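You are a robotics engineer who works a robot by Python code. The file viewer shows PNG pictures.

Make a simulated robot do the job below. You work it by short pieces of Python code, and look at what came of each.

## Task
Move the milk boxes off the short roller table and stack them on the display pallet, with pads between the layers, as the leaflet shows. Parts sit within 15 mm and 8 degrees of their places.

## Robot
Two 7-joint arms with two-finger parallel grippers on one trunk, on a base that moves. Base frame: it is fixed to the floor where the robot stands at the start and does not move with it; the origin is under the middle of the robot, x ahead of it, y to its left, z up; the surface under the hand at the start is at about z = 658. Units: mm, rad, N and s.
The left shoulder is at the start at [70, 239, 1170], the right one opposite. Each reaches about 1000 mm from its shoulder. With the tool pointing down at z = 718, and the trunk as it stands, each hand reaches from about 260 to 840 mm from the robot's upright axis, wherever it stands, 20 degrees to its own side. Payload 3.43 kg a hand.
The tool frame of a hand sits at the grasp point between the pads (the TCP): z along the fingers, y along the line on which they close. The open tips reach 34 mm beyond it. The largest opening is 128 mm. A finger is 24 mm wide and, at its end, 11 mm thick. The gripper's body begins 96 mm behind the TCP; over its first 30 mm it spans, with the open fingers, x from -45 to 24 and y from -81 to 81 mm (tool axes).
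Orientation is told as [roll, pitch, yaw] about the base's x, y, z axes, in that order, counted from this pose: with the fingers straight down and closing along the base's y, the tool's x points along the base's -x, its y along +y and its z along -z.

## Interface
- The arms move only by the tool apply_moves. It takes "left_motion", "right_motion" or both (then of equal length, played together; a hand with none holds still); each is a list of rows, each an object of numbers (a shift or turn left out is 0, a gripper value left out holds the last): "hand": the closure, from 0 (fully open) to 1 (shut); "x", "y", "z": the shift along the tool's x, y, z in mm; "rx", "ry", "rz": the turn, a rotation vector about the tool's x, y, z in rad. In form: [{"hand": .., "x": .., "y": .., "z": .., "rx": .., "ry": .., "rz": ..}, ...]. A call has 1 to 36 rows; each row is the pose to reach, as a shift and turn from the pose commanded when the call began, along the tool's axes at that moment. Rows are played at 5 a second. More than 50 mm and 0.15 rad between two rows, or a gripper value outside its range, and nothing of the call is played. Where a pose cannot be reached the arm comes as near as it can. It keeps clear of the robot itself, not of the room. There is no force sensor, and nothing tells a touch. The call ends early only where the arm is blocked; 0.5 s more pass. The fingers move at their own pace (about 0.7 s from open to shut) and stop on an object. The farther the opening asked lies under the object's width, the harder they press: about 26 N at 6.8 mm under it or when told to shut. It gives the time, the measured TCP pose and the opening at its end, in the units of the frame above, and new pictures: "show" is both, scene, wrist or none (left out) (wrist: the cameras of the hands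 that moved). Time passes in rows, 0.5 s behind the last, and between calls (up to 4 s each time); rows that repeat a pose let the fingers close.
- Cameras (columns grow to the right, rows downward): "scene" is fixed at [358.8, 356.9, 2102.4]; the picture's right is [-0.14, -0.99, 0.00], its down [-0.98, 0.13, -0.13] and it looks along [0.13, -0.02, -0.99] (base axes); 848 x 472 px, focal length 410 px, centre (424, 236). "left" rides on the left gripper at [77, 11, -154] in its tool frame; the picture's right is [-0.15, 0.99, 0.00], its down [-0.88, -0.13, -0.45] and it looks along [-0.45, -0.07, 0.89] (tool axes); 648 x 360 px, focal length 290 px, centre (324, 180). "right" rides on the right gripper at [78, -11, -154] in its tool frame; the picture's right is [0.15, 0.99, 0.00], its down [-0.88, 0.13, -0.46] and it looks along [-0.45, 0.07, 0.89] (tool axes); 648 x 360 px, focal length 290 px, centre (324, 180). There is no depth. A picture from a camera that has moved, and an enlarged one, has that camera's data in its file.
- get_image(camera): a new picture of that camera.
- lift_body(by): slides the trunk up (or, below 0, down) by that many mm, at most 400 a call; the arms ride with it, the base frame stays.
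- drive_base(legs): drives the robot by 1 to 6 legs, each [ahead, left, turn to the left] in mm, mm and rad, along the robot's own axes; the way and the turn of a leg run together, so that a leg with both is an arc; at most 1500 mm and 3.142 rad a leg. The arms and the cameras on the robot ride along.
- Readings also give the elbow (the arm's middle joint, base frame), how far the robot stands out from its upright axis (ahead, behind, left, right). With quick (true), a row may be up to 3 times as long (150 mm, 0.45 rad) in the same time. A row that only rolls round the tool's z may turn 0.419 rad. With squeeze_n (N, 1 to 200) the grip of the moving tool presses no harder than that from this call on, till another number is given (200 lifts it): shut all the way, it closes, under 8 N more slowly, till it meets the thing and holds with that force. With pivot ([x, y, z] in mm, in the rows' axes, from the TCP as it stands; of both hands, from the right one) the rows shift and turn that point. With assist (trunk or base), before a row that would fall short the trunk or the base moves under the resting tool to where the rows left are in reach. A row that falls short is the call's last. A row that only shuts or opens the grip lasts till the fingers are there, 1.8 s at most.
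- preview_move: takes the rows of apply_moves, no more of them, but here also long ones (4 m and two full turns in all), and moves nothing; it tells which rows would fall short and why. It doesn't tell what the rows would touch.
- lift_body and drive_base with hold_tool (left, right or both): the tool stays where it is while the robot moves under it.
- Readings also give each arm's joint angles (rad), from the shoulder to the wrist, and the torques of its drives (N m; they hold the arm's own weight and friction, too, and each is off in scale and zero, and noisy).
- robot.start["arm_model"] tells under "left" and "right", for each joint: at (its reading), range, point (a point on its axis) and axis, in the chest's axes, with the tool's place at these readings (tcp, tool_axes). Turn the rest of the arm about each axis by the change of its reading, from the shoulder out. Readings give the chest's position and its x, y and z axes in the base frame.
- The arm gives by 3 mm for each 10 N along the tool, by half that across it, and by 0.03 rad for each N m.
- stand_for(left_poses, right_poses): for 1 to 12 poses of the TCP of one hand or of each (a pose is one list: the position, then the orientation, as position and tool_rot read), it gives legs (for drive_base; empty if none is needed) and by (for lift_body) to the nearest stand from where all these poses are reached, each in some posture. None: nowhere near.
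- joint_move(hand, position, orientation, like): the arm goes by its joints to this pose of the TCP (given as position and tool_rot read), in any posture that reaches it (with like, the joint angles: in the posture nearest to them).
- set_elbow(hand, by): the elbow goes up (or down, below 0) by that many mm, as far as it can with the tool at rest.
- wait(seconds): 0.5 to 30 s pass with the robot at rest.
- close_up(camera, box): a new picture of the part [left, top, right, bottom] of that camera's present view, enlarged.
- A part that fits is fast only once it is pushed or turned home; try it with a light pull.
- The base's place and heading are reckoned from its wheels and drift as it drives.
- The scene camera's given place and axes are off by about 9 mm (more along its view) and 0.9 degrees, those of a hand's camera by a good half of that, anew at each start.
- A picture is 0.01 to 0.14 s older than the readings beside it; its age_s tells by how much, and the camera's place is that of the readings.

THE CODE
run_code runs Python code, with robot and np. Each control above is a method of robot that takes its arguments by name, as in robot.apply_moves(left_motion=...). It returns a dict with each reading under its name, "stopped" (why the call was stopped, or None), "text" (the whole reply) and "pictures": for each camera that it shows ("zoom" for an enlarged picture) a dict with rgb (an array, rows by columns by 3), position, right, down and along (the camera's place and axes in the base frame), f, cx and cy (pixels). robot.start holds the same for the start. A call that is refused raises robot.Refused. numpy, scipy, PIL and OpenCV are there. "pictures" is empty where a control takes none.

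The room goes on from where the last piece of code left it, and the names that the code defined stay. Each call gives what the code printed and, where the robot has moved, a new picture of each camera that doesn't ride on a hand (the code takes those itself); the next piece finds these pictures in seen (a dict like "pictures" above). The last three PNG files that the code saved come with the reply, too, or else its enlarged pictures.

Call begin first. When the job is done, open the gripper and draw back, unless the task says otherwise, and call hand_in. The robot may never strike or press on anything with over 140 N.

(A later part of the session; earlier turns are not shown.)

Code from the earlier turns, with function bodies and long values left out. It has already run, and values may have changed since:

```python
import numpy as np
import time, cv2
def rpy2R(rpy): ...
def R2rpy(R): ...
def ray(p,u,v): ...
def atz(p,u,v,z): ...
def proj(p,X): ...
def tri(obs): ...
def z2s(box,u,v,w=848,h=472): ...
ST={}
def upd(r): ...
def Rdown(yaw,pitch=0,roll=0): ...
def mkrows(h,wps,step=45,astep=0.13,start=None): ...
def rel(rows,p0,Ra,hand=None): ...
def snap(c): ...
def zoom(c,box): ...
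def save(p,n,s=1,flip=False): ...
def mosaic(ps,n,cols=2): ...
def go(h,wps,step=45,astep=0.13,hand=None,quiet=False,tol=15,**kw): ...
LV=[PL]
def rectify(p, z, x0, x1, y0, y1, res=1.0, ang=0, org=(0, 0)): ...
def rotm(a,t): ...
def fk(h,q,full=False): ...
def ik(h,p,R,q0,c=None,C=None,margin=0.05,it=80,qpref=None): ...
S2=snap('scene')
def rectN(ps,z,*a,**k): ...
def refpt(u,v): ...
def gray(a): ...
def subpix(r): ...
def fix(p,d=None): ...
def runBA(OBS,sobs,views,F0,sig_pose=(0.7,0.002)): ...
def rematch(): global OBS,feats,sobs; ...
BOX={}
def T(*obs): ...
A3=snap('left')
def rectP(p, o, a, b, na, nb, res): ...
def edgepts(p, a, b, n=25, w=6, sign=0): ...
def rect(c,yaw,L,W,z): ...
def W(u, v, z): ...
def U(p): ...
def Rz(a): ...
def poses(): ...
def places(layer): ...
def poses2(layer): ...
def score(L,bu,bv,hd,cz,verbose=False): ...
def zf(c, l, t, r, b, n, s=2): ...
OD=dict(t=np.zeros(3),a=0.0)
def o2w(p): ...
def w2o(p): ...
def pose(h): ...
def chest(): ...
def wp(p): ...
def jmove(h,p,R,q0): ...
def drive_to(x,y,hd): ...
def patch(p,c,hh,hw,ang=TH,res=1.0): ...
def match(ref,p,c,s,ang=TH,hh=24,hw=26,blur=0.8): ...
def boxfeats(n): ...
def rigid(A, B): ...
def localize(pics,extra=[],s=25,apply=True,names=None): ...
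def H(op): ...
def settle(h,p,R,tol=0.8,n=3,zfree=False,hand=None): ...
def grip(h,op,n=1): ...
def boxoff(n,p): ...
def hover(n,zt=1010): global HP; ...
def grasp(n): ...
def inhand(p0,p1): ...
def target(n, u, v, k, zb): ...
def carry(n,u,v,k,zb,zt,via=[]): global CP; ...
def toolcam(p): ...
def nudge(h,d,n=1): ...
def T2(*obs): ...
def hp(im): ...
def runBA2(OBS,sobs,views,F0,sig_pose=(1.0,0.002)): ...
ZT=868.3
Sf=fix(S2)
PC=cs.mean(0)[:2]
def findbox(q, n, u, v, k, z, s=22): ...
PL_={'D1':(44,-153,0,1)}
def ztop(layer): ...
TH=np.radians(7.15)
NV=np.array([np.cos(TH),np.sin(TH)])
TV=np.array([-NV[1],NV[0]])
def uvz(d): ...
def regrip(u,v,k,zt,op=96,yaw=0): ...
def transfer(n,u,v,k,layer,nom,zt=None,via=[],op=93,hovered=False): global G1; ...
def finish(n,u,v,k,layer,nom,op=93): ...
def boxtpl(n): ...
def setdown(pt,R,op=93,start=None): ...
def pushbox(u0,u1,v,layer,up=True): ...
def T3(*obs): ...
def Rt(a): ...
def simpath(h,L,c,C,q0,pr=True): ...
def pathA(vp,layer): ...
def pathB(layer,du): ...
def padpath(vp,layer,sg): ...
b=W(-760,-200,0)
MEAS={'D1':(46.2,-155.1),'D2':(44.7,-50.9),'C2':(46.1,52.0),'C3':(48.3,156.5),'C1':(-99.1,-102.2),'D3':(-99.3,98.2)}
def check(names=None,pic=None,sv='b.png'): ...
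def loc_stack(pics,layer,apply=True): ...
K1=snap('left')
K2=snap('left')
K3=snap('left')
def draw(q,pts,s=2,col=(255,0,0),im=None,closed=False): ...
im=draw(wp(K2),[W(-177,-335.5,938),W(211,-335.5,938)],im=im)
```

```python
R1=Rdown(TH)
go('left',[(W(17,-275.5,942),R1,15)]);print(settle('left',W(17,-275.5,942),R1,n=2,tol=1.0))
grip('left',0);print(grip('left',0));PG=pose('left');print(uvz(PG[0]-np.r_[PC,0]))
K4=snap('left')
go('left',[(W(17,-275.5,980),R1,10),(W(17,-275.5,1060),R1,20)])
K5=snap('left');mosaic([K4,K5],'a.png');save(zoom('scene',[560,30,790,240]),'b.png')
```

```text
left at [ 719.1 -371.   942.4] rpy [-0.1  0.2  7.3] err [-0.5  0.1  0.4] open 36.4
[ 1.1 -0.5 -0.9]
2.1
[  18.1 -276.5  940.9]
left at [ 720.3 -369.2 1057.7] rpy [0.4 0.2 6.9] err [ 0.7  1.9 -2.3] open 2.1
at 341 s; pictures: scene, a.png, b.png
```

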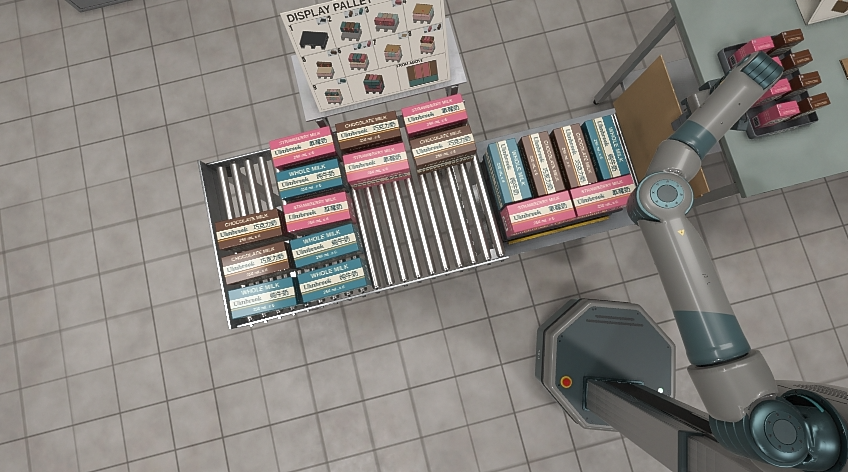

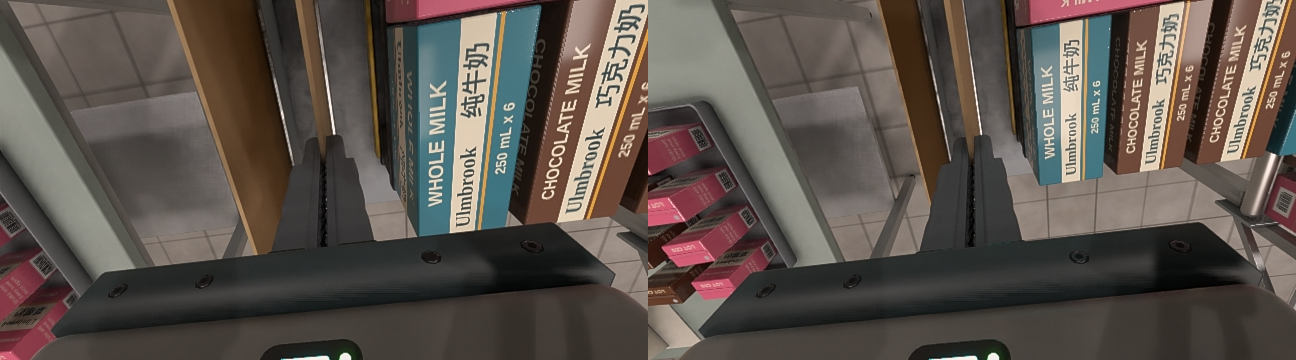

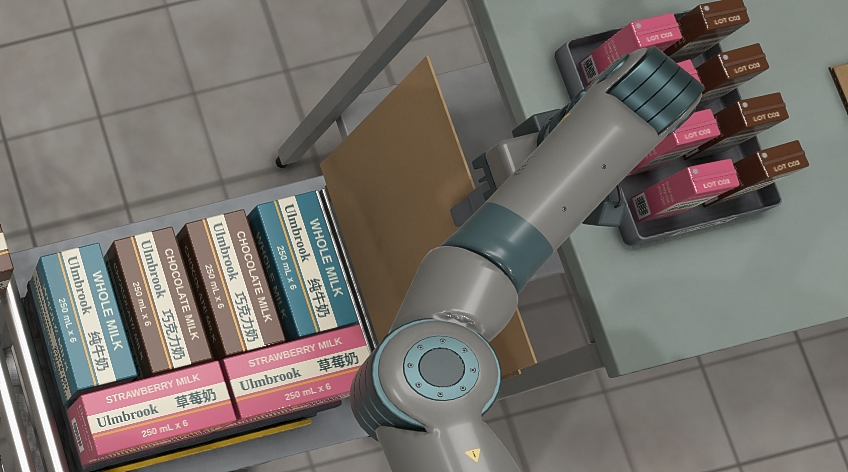

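```python
def preview(h,wps,**k):
    rows=mkrows(h,wps,**k);p0,Ra=pose(h)
    r=robot.preview_move(**{h+'_motion':rel(rows[:36],p0,Ra)});print(len(rows),r['text'][:700])
R2=Rdown(TH-np.pi/2);zl=ztop(1);zh=zl+320;RF=Rt(-np.pi/2)@R2
ok=go('left',[(W(17,-275,zh),R1,30),(W(0,-80,zh),R1,35),(W(0,0,zh),R2,35)],astep=0.11);print(ST['left_joint angles'])
wps=[(W(u,0,zl+dz),Rt(-a)@R2) for a,u,dz in[(0.5,-30,290),(1.0,-80,210),(np.pi/2,-130,90),(np.pi/2,-180,45)]]
if ok:
    preview('left',wps,astep=0.09,step=30)
```

```text
left at [ 666.4 -100.9 1187.9] rpy [ -0.1  -0.5 -82.4] err [-2.1 -0.9  0.4] open 2.1
[1.513, 0.96, -1.265, 1.473, 1.517, -1.817, -0.73]
22 every row is in reach
at 347 s; pictures: scene
```

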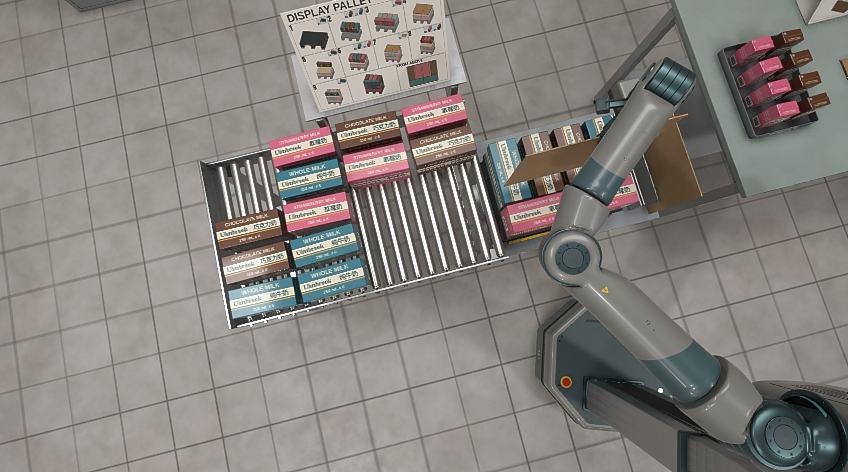

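```python
ok=go('left',wps,astep=0.09,step=30);print(ST['left_joint angles'],uvz(o2w(ST['left_elbow'])-np.r_[PC,0]))
print(settle('left',*wps[-1],n=2,tol=1.2))
K6=snap('left');save(K6,'a.png',2);K7=zoom('scene',[470,80,700,280]);save(K7,'b.png',1.5)
```

```text
left at [ 488.7 -122.   910.6] rpy [ 90.1   0.2 -83.1] err [-1.2  0.3 -1.9] open 2.1
[0.49, 0.977, -1.695, 1.984, -1.037, -1.702, 0.548] [-387.3  275.8 1110.1]
[0. 1. 1.]
at 354 s; pictures: scene, a.png, b.png
```

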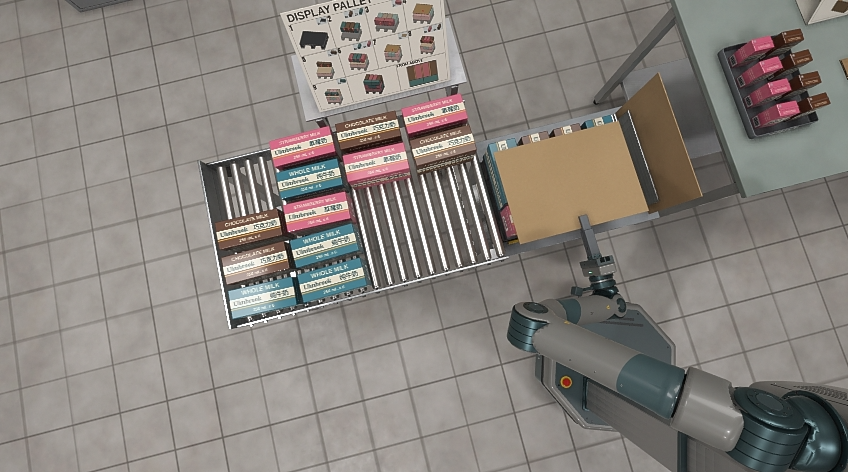

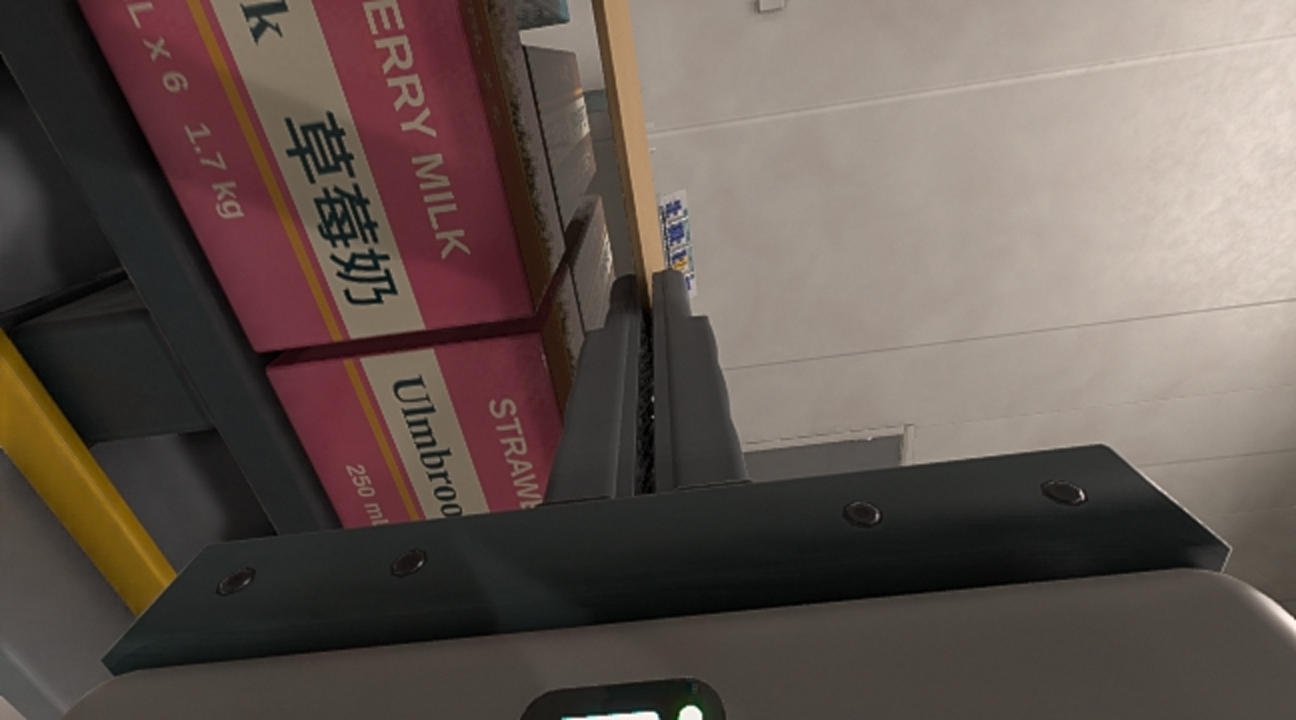

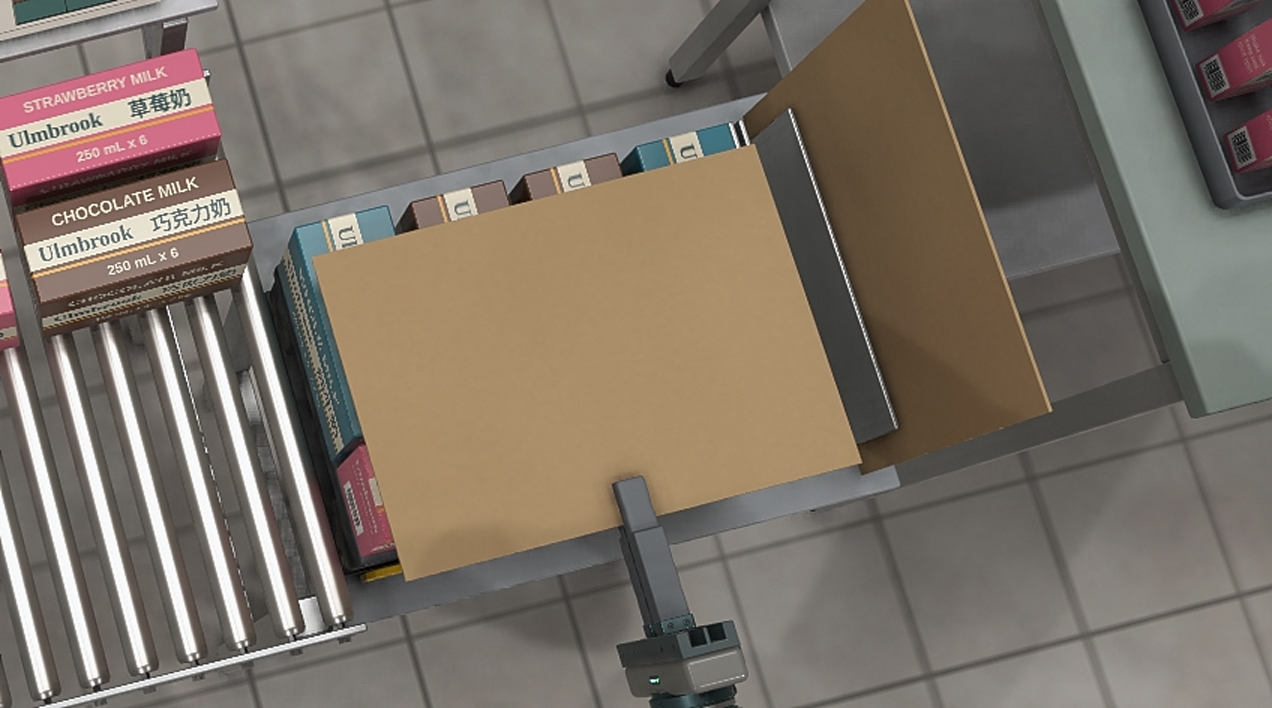

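```python
p,R=pose('left');print(uvz(p-np.r_[PC,0]))
cs=np.array([U(atz(wp(K7),u/1.5,v/1.5,p[2]+1.5)) for u,v in[(313,258),(753,144),(861,463),(406,580)]]);print(cs,cs.mean(0))
print('tip',[U(atz(wp(K7),u/1.5,v/1.5,p[2]+12)) for u,v in[(614,483),(642,476)]])
```

```text
[-179.9    1.   913.5]
[[ 100.7  200.7]
 [ 104.8 -186. ]
 [-179.  -188.2]
 [-180.4  199.6]] [-38.5   6.5]
tip [array([-146. ,   16.7]), array([-146.1,   -7. ])]
at 354 s; pictures: none, as the robot has not moved
```

```python
go('left',[(W(-182,-3,zl+22),RF,12)]);print(settle('left',W(-182,-3,zl+22),RF,n=1))
go('left',[(W(-182,-3,zl+4),RF,6)])
def padfit(q,z,c0=(0,0),dims=(283,389)):
    # edges of the pad by colour, in a top view at height z
    im,m=rectify(q,z,-230,230,-270,270,0.5,TH,PC);return im
K7=zoom('scene',[470,80,700,280]);im=padfit(wp(K7),zl+4).copy()
def grid(im,rects):
    a=lambda x,y:(int(round((270-y)*2)),int(round((230-x)*2)))
    for (u0,v0,u1,v1),col in rects: cv2.rectangle(im,a(u0,v0),a(u1,v1),col,1)
    return im
save(grid(im,[((141.5,194.5,-141.5,-194.5),(255,0,0))]),'b.png');save(snap('left'),'a.png',2)
```

```text
left at [ 488.7 -126.8  892.2] rpy [ 89.8   0.3 -82.9] err [ 0.4 -1.3  2.7] open 2.1
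[ 0.  -1.3 -2. ]
left at [ 487.6 -124.8  871.8] rpy [ 90.5  -0.1 -82.9] err [-0.7  0.7  0.3] open 2.1
at 357 s; pictures: scene, b.png, a.png
```

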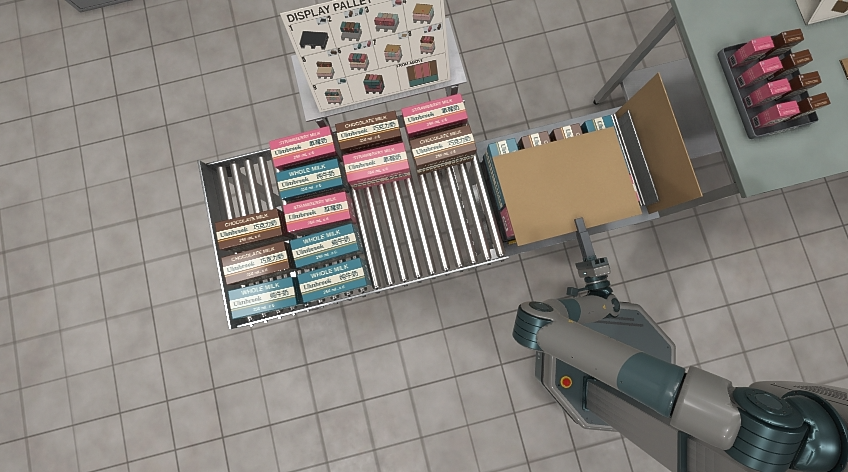

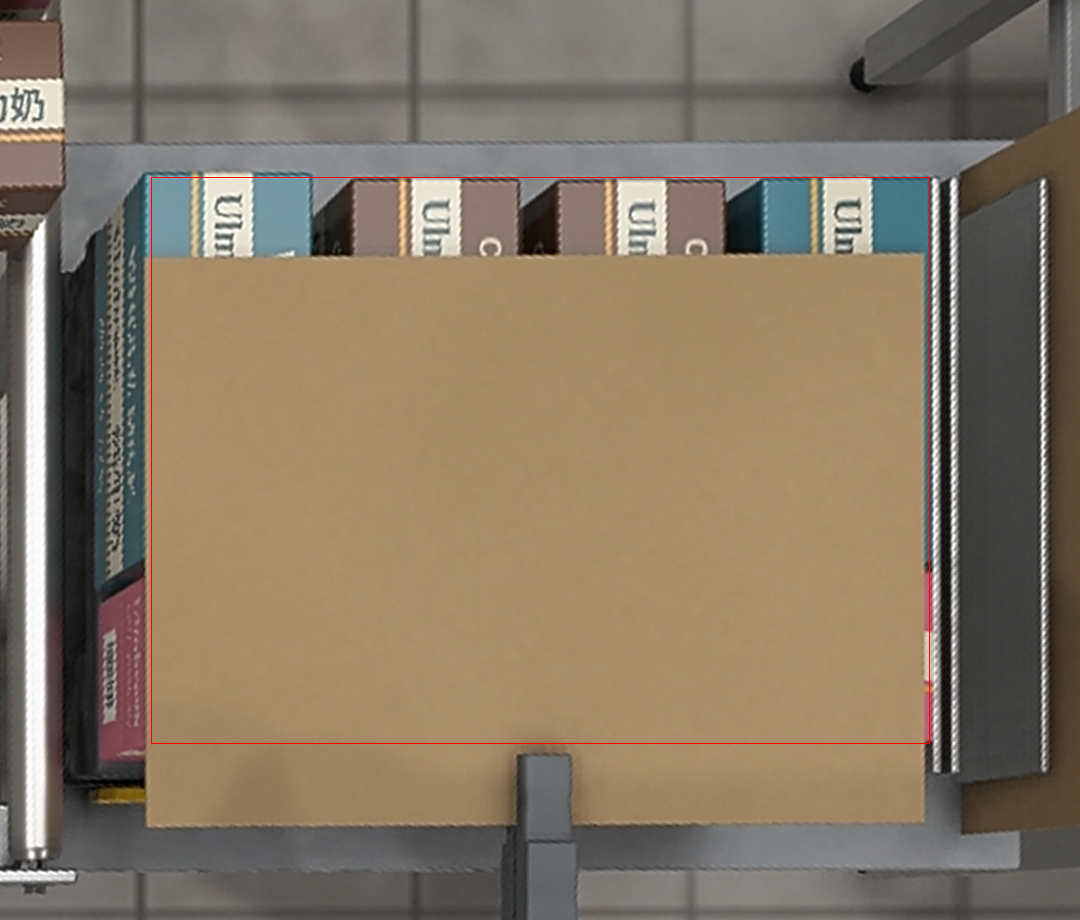

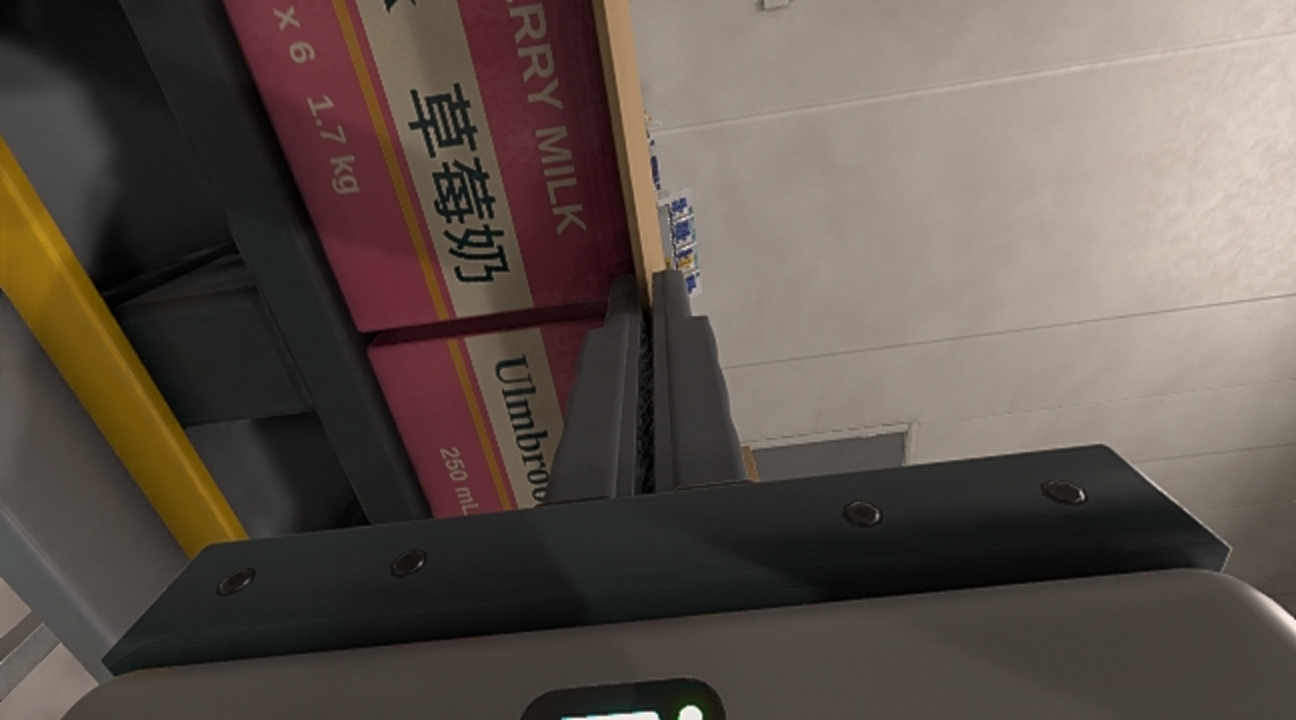

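```python
nudge('left',np.r_[-2*TV,-1.0])
print(grip('left',40,4))
go('left',[(W(-215,-4,zl+3),RF,12),(W(-245,0,zl+3),RF,20)])
RP=Rt(-np.pi/2)@Rdown(TH-np.pi)
go('left',[(W(-240,0,zl+3),RP)],hand=0);print(ST['left_joint angles'])
print(settle('left',W(-228,0,zl+3),RP,n=2))
K7=zoom('scene',[470,80,700,280]);im=padfit(wp(K7),zl+3).copy()
save(grid(im,[((142.5,194.5,-142.5,-194.5),(255,0,0))]),'b.png');save(snap('left'),'a.png',2)
```

```text
39.8
left at [ 424.5 -130.5  870. ] rpy [ 90.2  -0.5 -82.9] err [-0.9 -0.1 -0.5] open 39.8
left at [ 428.1 -130.   869.8] rpy [  66.5   89.8 -106.4] err [-2.3 -0.2 -0.7] open 127.6
[0.335, 0.906, -1.672, 1.925, -1.147, -1.773, -1.005]
[-1.4 -0.9 -1. ]
at 365 s; pictures: scene, b.png, a.png
```

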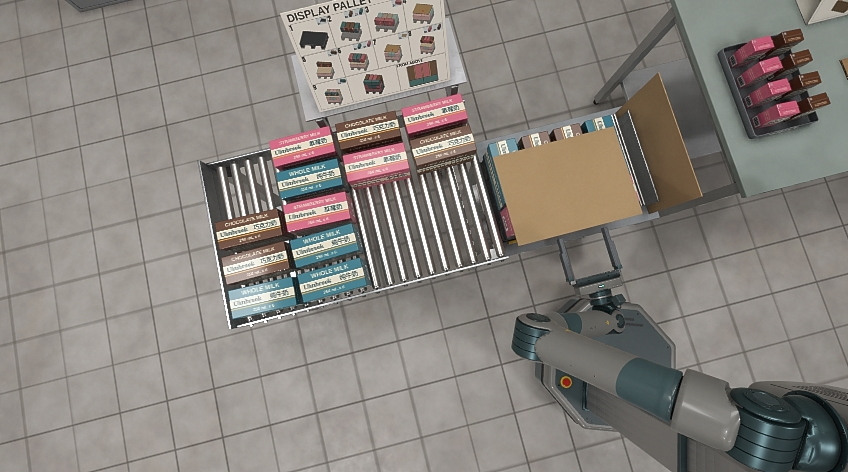

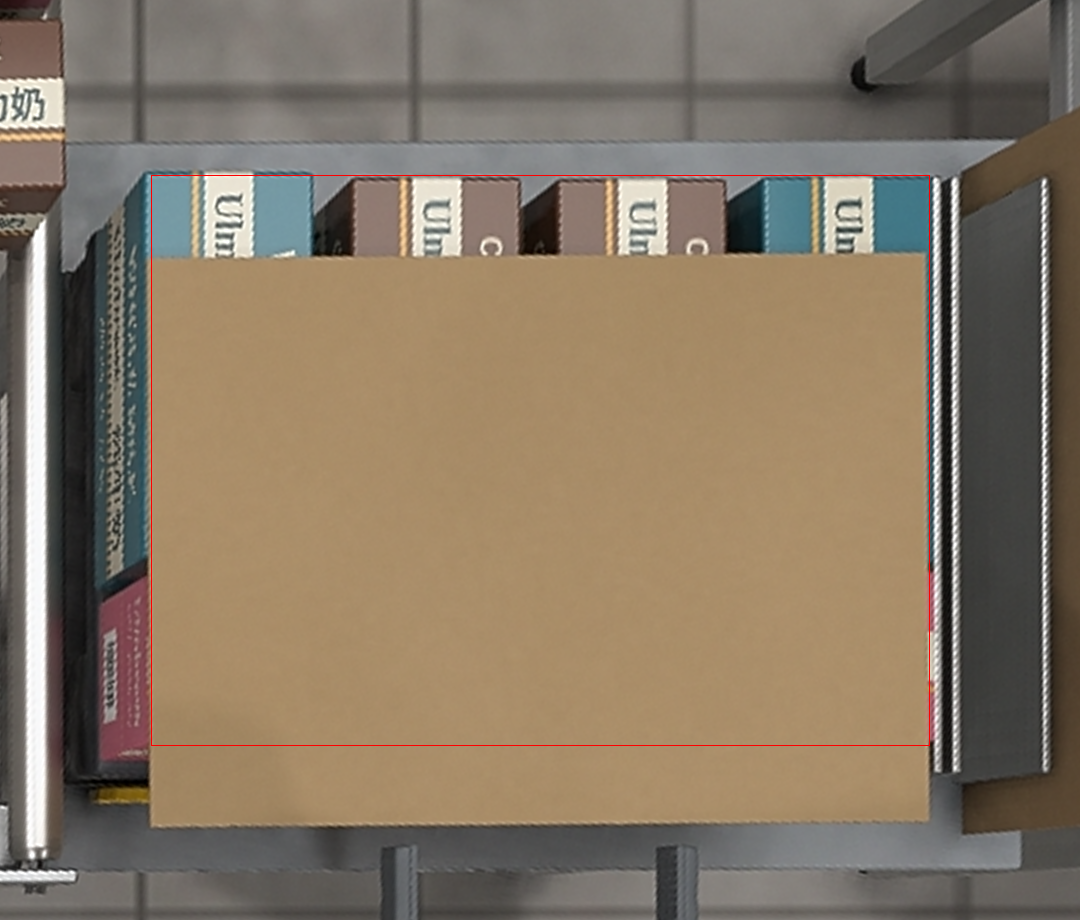

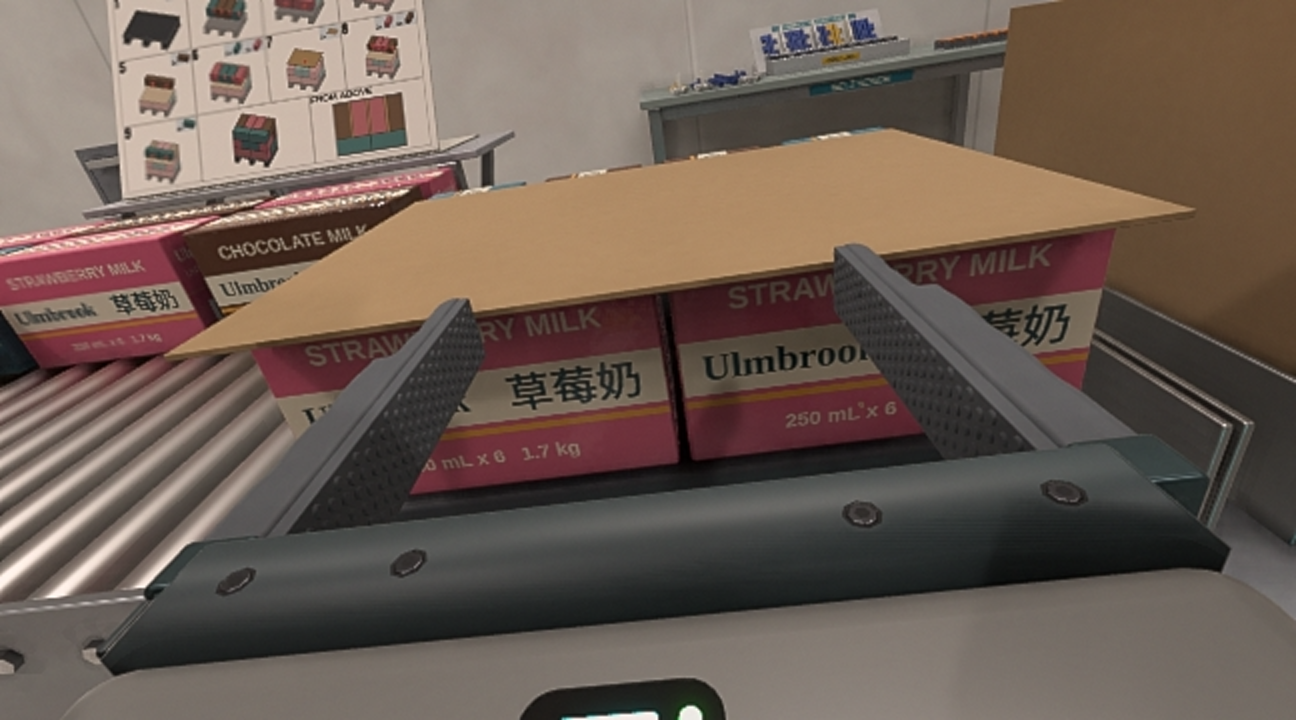

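```python
go('left',[(W(-180,0,zl+3),RP,5)]);print(uvz(pose('left')[0]-np.r_[PC,0]))
for i in range(2):
    e=-177.3-U(pose('left')[0])[0]
    if e>0.8: nudge('left',np.r_[NV*min(e,3),0])
print(uvz(pose('left')[0]-np.r_[PC,0]))
go('left',[(W(-225,0,zl+3),RP,15)])
K7=zoom('scene',[470,80,700,280]);im=padfit(wp(K7),zl+3).copy()
save(grid(im,[((142.5,194.5,-142.5,-194.5),(255,0,0))]),'b.png');KL=snap('left');save(KL,'a.png',2)
LZ=zoom('left',[45,0,235,106]);save(LZ,'c.png',2)
```

```text
left at [ 491.5 -121.4  869.6] rpy [ 89.4  90.  -83.7] err [ 1.6  0.9 -0.9] open 127.6
[-178.3    0.7  869.6]
[-175.9   -1.   869.4]
left at [ 444.5 -126.4  870.2] rpy [  13.2   89.9 -159.8] err [-0.7  1.6 -0.3] open 127.6
at 369 s; pictures: scene, b.png, a.png, c.png
```

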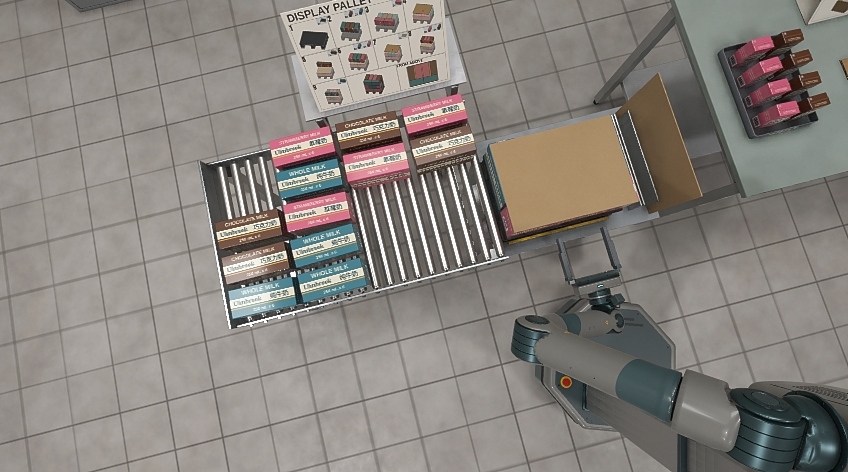

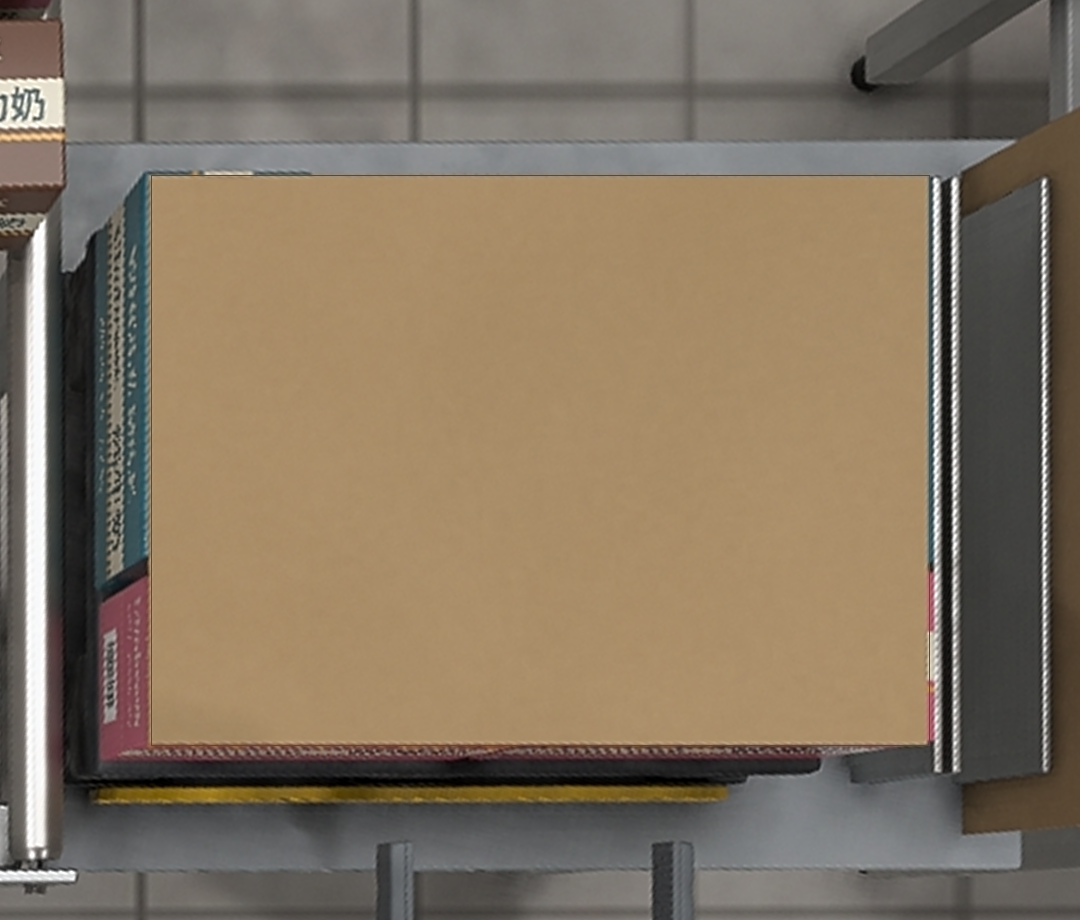

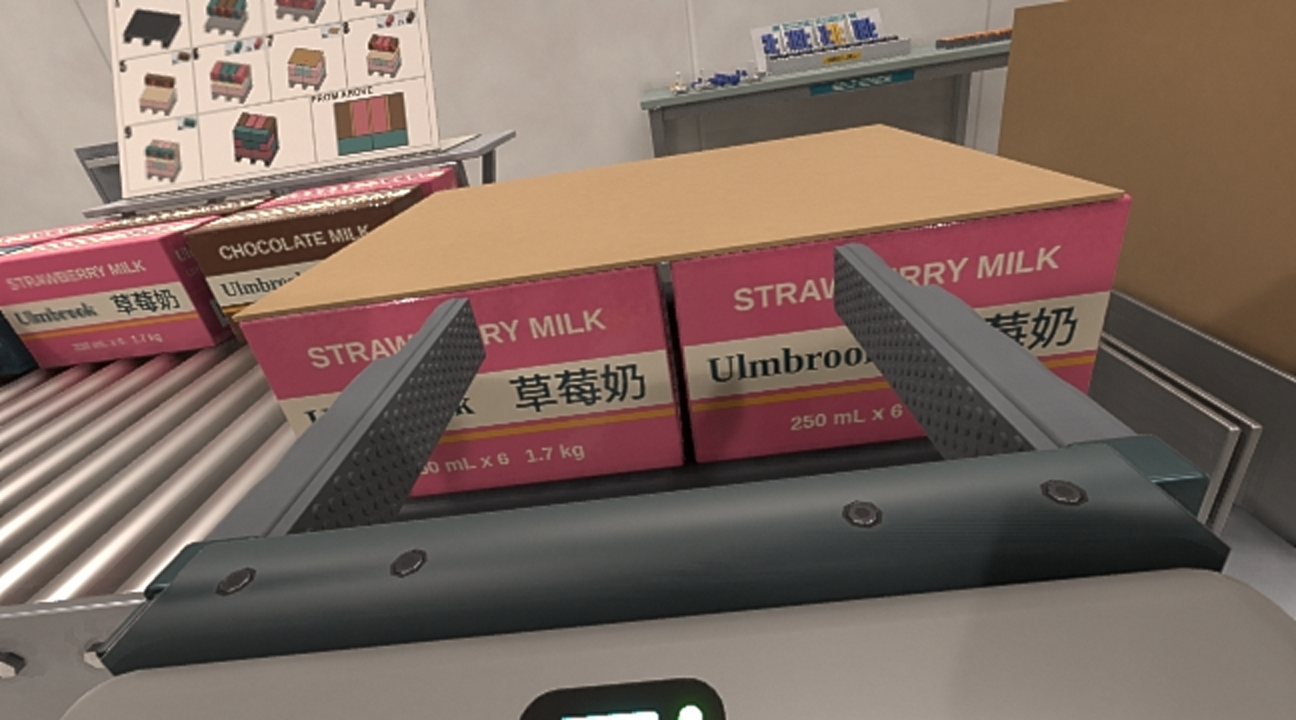

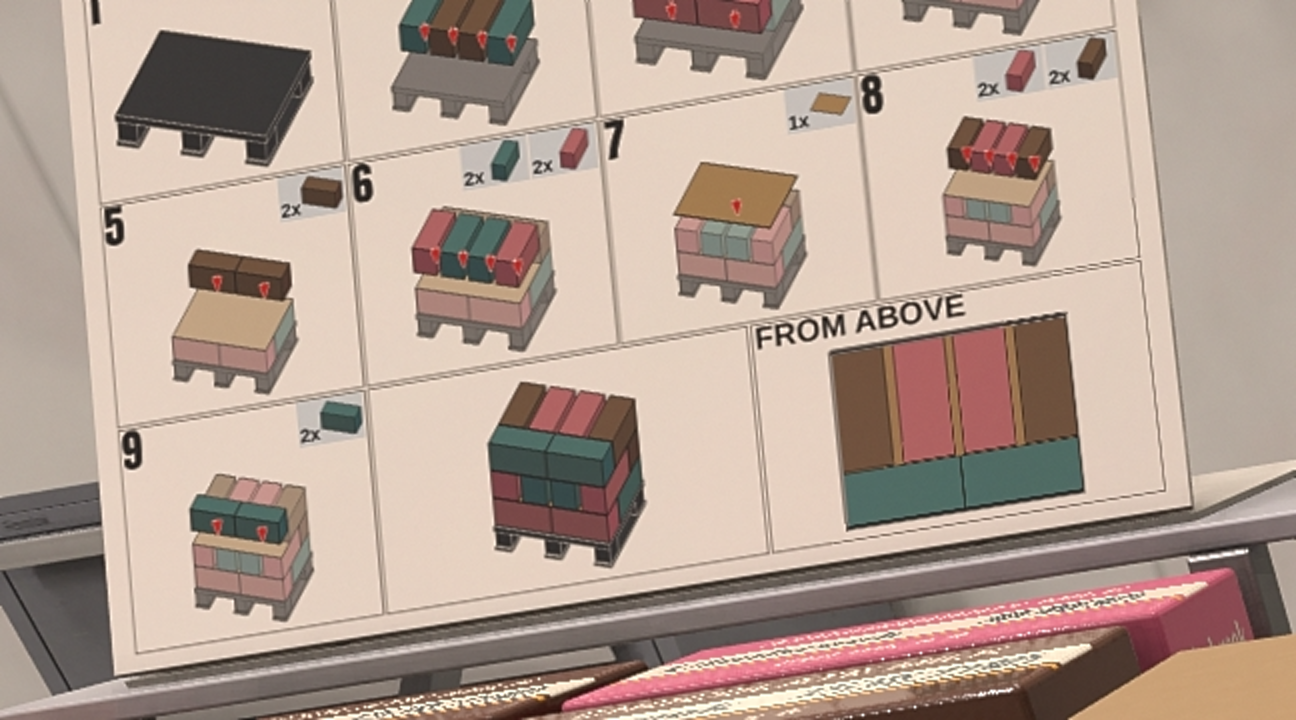

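```python
ok=go('left',[(W(-235,0,zl+120),RP),(W(-200,20,1100),Rt(-0.8)@Rdown(TH-np.pi/2)),(W(-150,100,1230),Rdown(TH))])
print(ST['left_joint angles'])
if ok: jmove('left',W(-200,200,1230),Rdown(TH+np.pi/2),[1.39,1.7,-1.07,2.1,-1.36,1.8,-0.6])
print('feet',U(atz(fix(A3),272,85,0)),U(atz(fix(LV[0]),422,36,0)),U(atz(fix(LV[0]),218,92,0)))
print('rail',[U(atz(Sf,*proj(S2,refpt(u,v)),755)) for u,v in[(1262,858),(690,918),(160,970)]])
PT=3.0
def places(layer):
    z=ztop(layer);s=-1 if layer==2 else 1
    return [(s*44,v,0,z) for v in (155,52,-52,-155)]+[(-s*100,v,1,z) for v in(98,-98)]
for cd in[(-570,250,-0.6),(-570,280,-0.7),(-570,230,-0.6)]:
    for cz in(1300,1350): print(cd,cz,score(poses2(2),*cd,cz))
score(poses2(2),-570,260,-0.62,1320,True)
```

```text
NOT OK: ['left hand out of reach, approached as far as the arm can: row 8 (row 8: joint 4 at its end (1 is at the shoulder); short by 4.0 mm and 0.035 rad)', "left joints allow a turn about the tool's z of: [2.094, -5.411]"]
left at [ 444.8 -123.  1027.5] rpy [ 62.3  59.7 -98.2] err [ -53.9  -85.2 -174.6] open 127.6
[0.312, 1.049, -1.286, 2.513, -0.761, -1.857, -0.986]
feet [-193.3 1051.4] [-182.  1045.1] [-197.7  229.2]
rail [array([-209.9,  211. ]), array([-206.9,  655.6]), array([-201.4, 1070.3])]
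(-570, 250, -0.6) 1300 [('P-44,155', 1118, 0.17), ('P100,98', 1118, 0.21), ('B2', 1010, 0.25)]
(-570, 250, -0.6) 1350 [('P-44,155', 1118, 0.25), ('P100,98', 1118, 0.29), ('P-44,155', 983, 0.32)]
(-570, 280, -0.7) 1300 [('B2', 1010, 0.15), ('P-44,155', 1118, 0.18), ('P100,98', 1118, 0.21)]
(-570, 280, -0.7) 1350 [('P-44,155', 1118, 0.23), ('B2', 1010, 0.25), ('P100,98', 1118, 0.29)]
(-570, 230, -0.6) 1300 [('P-44,155', 1118, 0.17), ('P100,98', 1118, 0.21), ('P-44,155', 983, 0.24)]
(-570, 230, -0.6) 1350 [('P-44,155', 1118, 0.21), ('P-44,155', 983, 0.28), ('P100,98', 1118, 0.29)]
D4 870.0 0.83 [0.97, 1.28, -1.39, 1.61, -1.76, 1.18, -0.47] [ 601.1  491.9 1239.8]
D4 1010.0 0.54 [1.14, 1.38, -1.27, 1.75, -1.67, 1.47, -0.46] [ 590.1  515.9 1283.8]
C5 870.0 0.59 [0.88, 1.37, -1.36, 1.04, -1.44, 1.11, -1.2] [ 579.6  522.3 1253.1]
C5 1010.0 0.61 [1.11, 1.5, -1.29, 1.21, -1.53, 1.4, -1.12] [ 556.2  553.7 1303.5]
D5 870.0 0.69 [1.06, 1.11, -1.38, 1.14, -1.66, 1.23, -0.81] [ 634.2  430.7 1221. ]
D5 1010.0 0.51 [1.24, 1.21, -1.3, 1.3, -1.67, 1.5, -0.75] [ 629.3  458.4 1272.5]
C4 870.0 0.98 [0.88, 1.59, -1.53, 1.53, -1.53, 0.93, -0.9] [ 527.7  578.5 1307. ]
C4 1010.0 0.79 [0.54, 1.78, -0.98, 1.67, -1.42, 1.13, -0.9] [ 495.5  596.3 1384.1]
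B4 870.0 0.66 [0.94, 1.67, -1.86, 1.11, -0.98, 0.82, -1.64] [ 499.2  599.5 1321.6]
B4 1010.0 0.69 [1.18, 1.87, -1.62, 1.27, -1.32, 1.21, -1.48] [ 431.7  634.4 1357.5]
B2 870.0 0.56 [0.73, 1.98, -2.0, 1.78, -1.26, 0.34, -1.33] [ 410.8  632.2 1419.7]
B2 1010.0 0.27 [0.91, 2.3, -1.76, 1.92, -1.32, 0.79, -1.35] [ 289.2  640.8 1477.3]
P-44,155 983.5 0.29 [1.2, 1.01, -1.43, 2.22, -1.83, 1.55, -1.2] [ 658.5  382.1 1235.3]
P-44,155 1118.5 0.21 [1.35, 0.99, -1.19, 2.26, -1.54, 1.8, -1.15] [ 668.8  371.6 1277.7]
P-44,-155 983.5 0.52 [1.4, 0.3, -1.57, 1.36, -1.72, 1.49, -1.32] [ 652.7   77.3 1252.1]
P-44,-155 1118.5 0.33 [1.55, 0.3, -1.45, 1.4, -1.6, 1.68, -1.31] [ 658.5   76.8 1318.9]
P100,98 983.5 0.46 [1.24, 0.9, -1.37, 1.71, -1.77, 1.54, -0.03] [ 671.6  336.9 1235. ]
P100,98 1118.5 0.25 [1.43, 0.91, -1.28, 1.74, -1.62, 1.76, -0.01] [ 680.3  333.5 1292.1]
P100,-98 983.5 0.51 [1.38, 0.43, -1.5, 1.16, -1.72, 1.5, -0.11] [ 671.5  134.4 1249.3]
P100,-98 1118.5 0.33 [1.55, 0.45, -1.44, 1.19, -1.63, 1.68, -0.09] [ 678.2  136.1 1319.5]
at 371 s; pictures: scene
```

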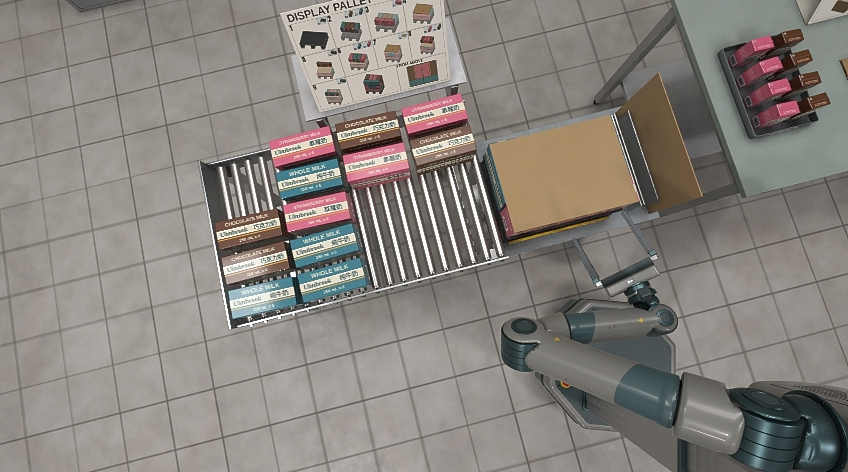

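```python
ok=go('left',[(W(-110,0,1050),None),(W(-50,0,1130),Rt(-0.6)@Rdown(TH-np.pi/2)),(W(-100,100,1230),Rdown(TH))])
print(ST['left_joint angles'])
if ok and jmove('left',W(-200,200,1230),Rdown(TH+np.pi/2+0.4),[1.39,1.7,-1.07,2.1,-1.36,1.8,-0.3]):
    b=W(-680,260,0);drive_to(b[0],b[1],-0.62)
    b=W(-570,260,0);drive_to(b[0],b[1],-0.62)
    print(uvz(pose('left')[0]-np.r_[PC,0]),uvz(pose('right')[0]-np.r_[PC,0]),ST['chest position'])
```

```text
left at [ 560.   -10.7 1227.1] rpy [-0.4  0.1  7.1] err [ 3.2  2.4 -2.9] open 127.6
[1.422, 1.253, -1.072, 1.78, 1.606, -1.923, 0.853]
ik [1.38, 1.6, -1.07, 1.99, -1.43, 1.85, -0.43] 0.0 0.0 elbow [ 164.3  234.5 1367.6]
left [ 445.4   73.  1229.2] [1.108, 1.607, -0.784, 1.997, -1.414, 1.857, -0.421] [162.7, 236.9, 1367.0]
base [-39.5, 77.2, -0.625] None
base [62.9, 82.4, -0.624] None
[  99.7  405.5 1231.3] [-775.8 -400.  1256.2] [65.7, 82.5, 1349.2]
at 392 s; pictures: scene
```

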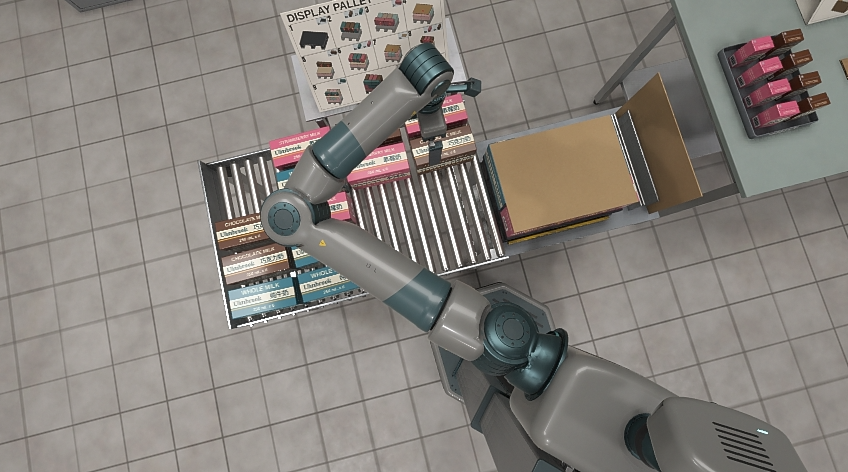

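```python
upd(robot.lift_body(by=-20))
go('left',[(W(150,500,1090),Rdown(TH+np.pi/2))]);P1=snap('left')
go('left',[(W(170,340,1090),Rdown(TH+np.pi/2))]);P2=snap('left')
go('left',[(W(170,420,1090),Rdown(TH+0.3))]);P3=snap('left')
localize([P1,P2,P3]);print(OD)
go('left',[(W(-30,20,1150),Rdown(TH))]);P4=snap('left')
im=padfit(wp(P4),ztop(1)+3).copy();save(grid(im,[((142.5,194.5,-142.5,-194.5),(255,0,0))]),'a.png')
```

```text
left at [ 753.2  418.  1091.6] rpy [ 0.1  0.1 97. ] err [-1.9  3.2  1.6] open 127.6
left at [ 797.4  254.8 1087. ] rpy [ 0.  -0.1 97.2] err [ 2.6 -3.8 -3. ] open 127.6
left at [ 783.   338.5 1091.8] rpy [-0.1 -0.1 24.3] err [-1.9  0.5  1.8] open 127.6
 n 7 shift [ 1.4 -3.6] deg -0.12 res 0.41 at [782.5 526.1]
 n 8 shift [ 0.5 -1.2] deg -0.1 res 0.84 at [857.8 342.5]
 n 12 shift [ 0.9 -1.2] deg -0.09 res 0.83 at [782.3 475. ]
 n 7 shift [ 0.3 -1.6] deg -0.02 res 0.42 at [782.5 526.1]
 n 9 shift [-0.2  1. ] deg -0.01 res 0.84 at [852.4 326.6]
 n 12 shift [-0.1  0.7] deg 0.0 res 0.82 at [782.3 475. ]
{'t': array([1. , 1.4, 0. ]), 'a': np.float64(-0.0031773693213187778)}
left at [ 634.3  -83.9 1148.9] rpy [ 0.2 -0.2  7.3] err [-1.9 -0.1 -1.1] open 127.6
at 401 s; pictures: scene, a.png
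```

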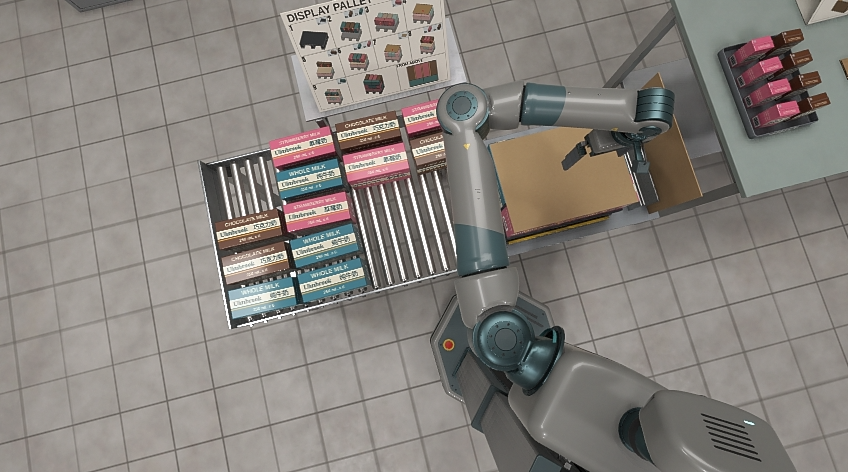

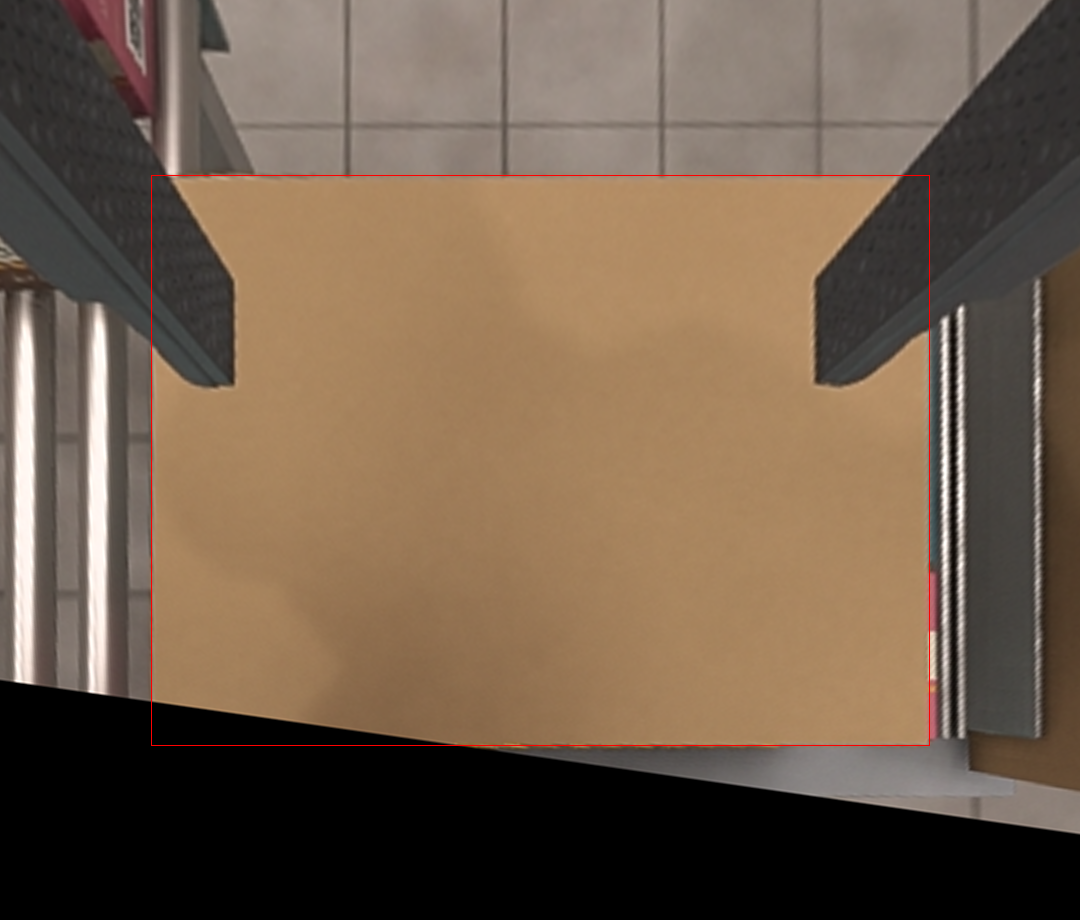

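```python
def hover(n,zt=1020):
    b=BOX[n];R=Rdown(b['yaw']+np.pi/2);p0=pose('left')[0]
    wps=[]
    if p0[2]<zt-5:wps.append((np.r_[p0[:2],zt],None))
    wps+=[(np.r_[b['p'][:2],max(zt,p0[2])],R),(np.r_[b['p'][:2],ZT+60],R,30)]
    if not go('left',wps,hand=H(96),quiet=True):return False
    e=settle('left',np.r_[b['p'][:2],ZT+60],R)
    global HP
    HP=snap('left');d=boxoff(n,HP)
    print(n,'hover err',e,'open',ST['left_opening'],'seen offset (u,v)',[np.round(uvz(x)[:2],1).tolist() for x in d],'q',np.round(ST['left_joint angles'],2).tolist())
    b['off']=d.mean(0) if len(d) else None
    return len(d)>0 and np.linalg.norm(b['off'])<5
if transfer('D4',100.5,-99.5,1,2,(99,-98.5)):
    if hover('C5'): check()
```

```text
D4 hover err [ 0.8 -0.4  0.2] open 95.2 seen offset (u,v) [[0.9, -1.4], [0.9, -1.2], [0.9, -1.1]] q [1.14, 1.35, -1.5, 1.7, -1.72, 1.24, -0.44]
D4 errs [-0.8 -1.6  0.2] [-0.7 -0.2  0.6] [-0.  -1.4  0.7] closed 86.1 tcp [-0.4 -0.9  0.8] rpy [ 0.2 -0.1 98.3]
D4 over place [-0.4 -1.   1.1] inhand [(0.99, 0.0, 0.0), (0.86, 0.0, -0.0)] open 86.1 q [1.52, 0.47, -1.39, 1.24, -1.67, 1.71, -0.06]
set down: zs [5.1, 2.6, -0.6, -1.8, -2.0] at [-0.2 -1.1 -2. ] after open [ 0.1 -1.1 -5.5] rising [-0.8 -1.4 15.4] open 92.8
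   D4 C L 2 at [  99. -102.] off [ 0.  -3.5] turn 0.0 score 0.8
C5 hover err [-0.2  0.6 -0.1] open 96.1 seen offset (u,v) [[-0.3, 1.2], [-0.4, 1.6], [-0.6, 1.9]] q [1.03, 1.45, -1.45, 1.14, -1.45, 1.16, -1.18]
   D4 C L 2 at [ 99.2 -99.3] off [ 0.2 -0.8] turn 0.0 score 0.9
at 439 s; pictures: scene, b.png
```

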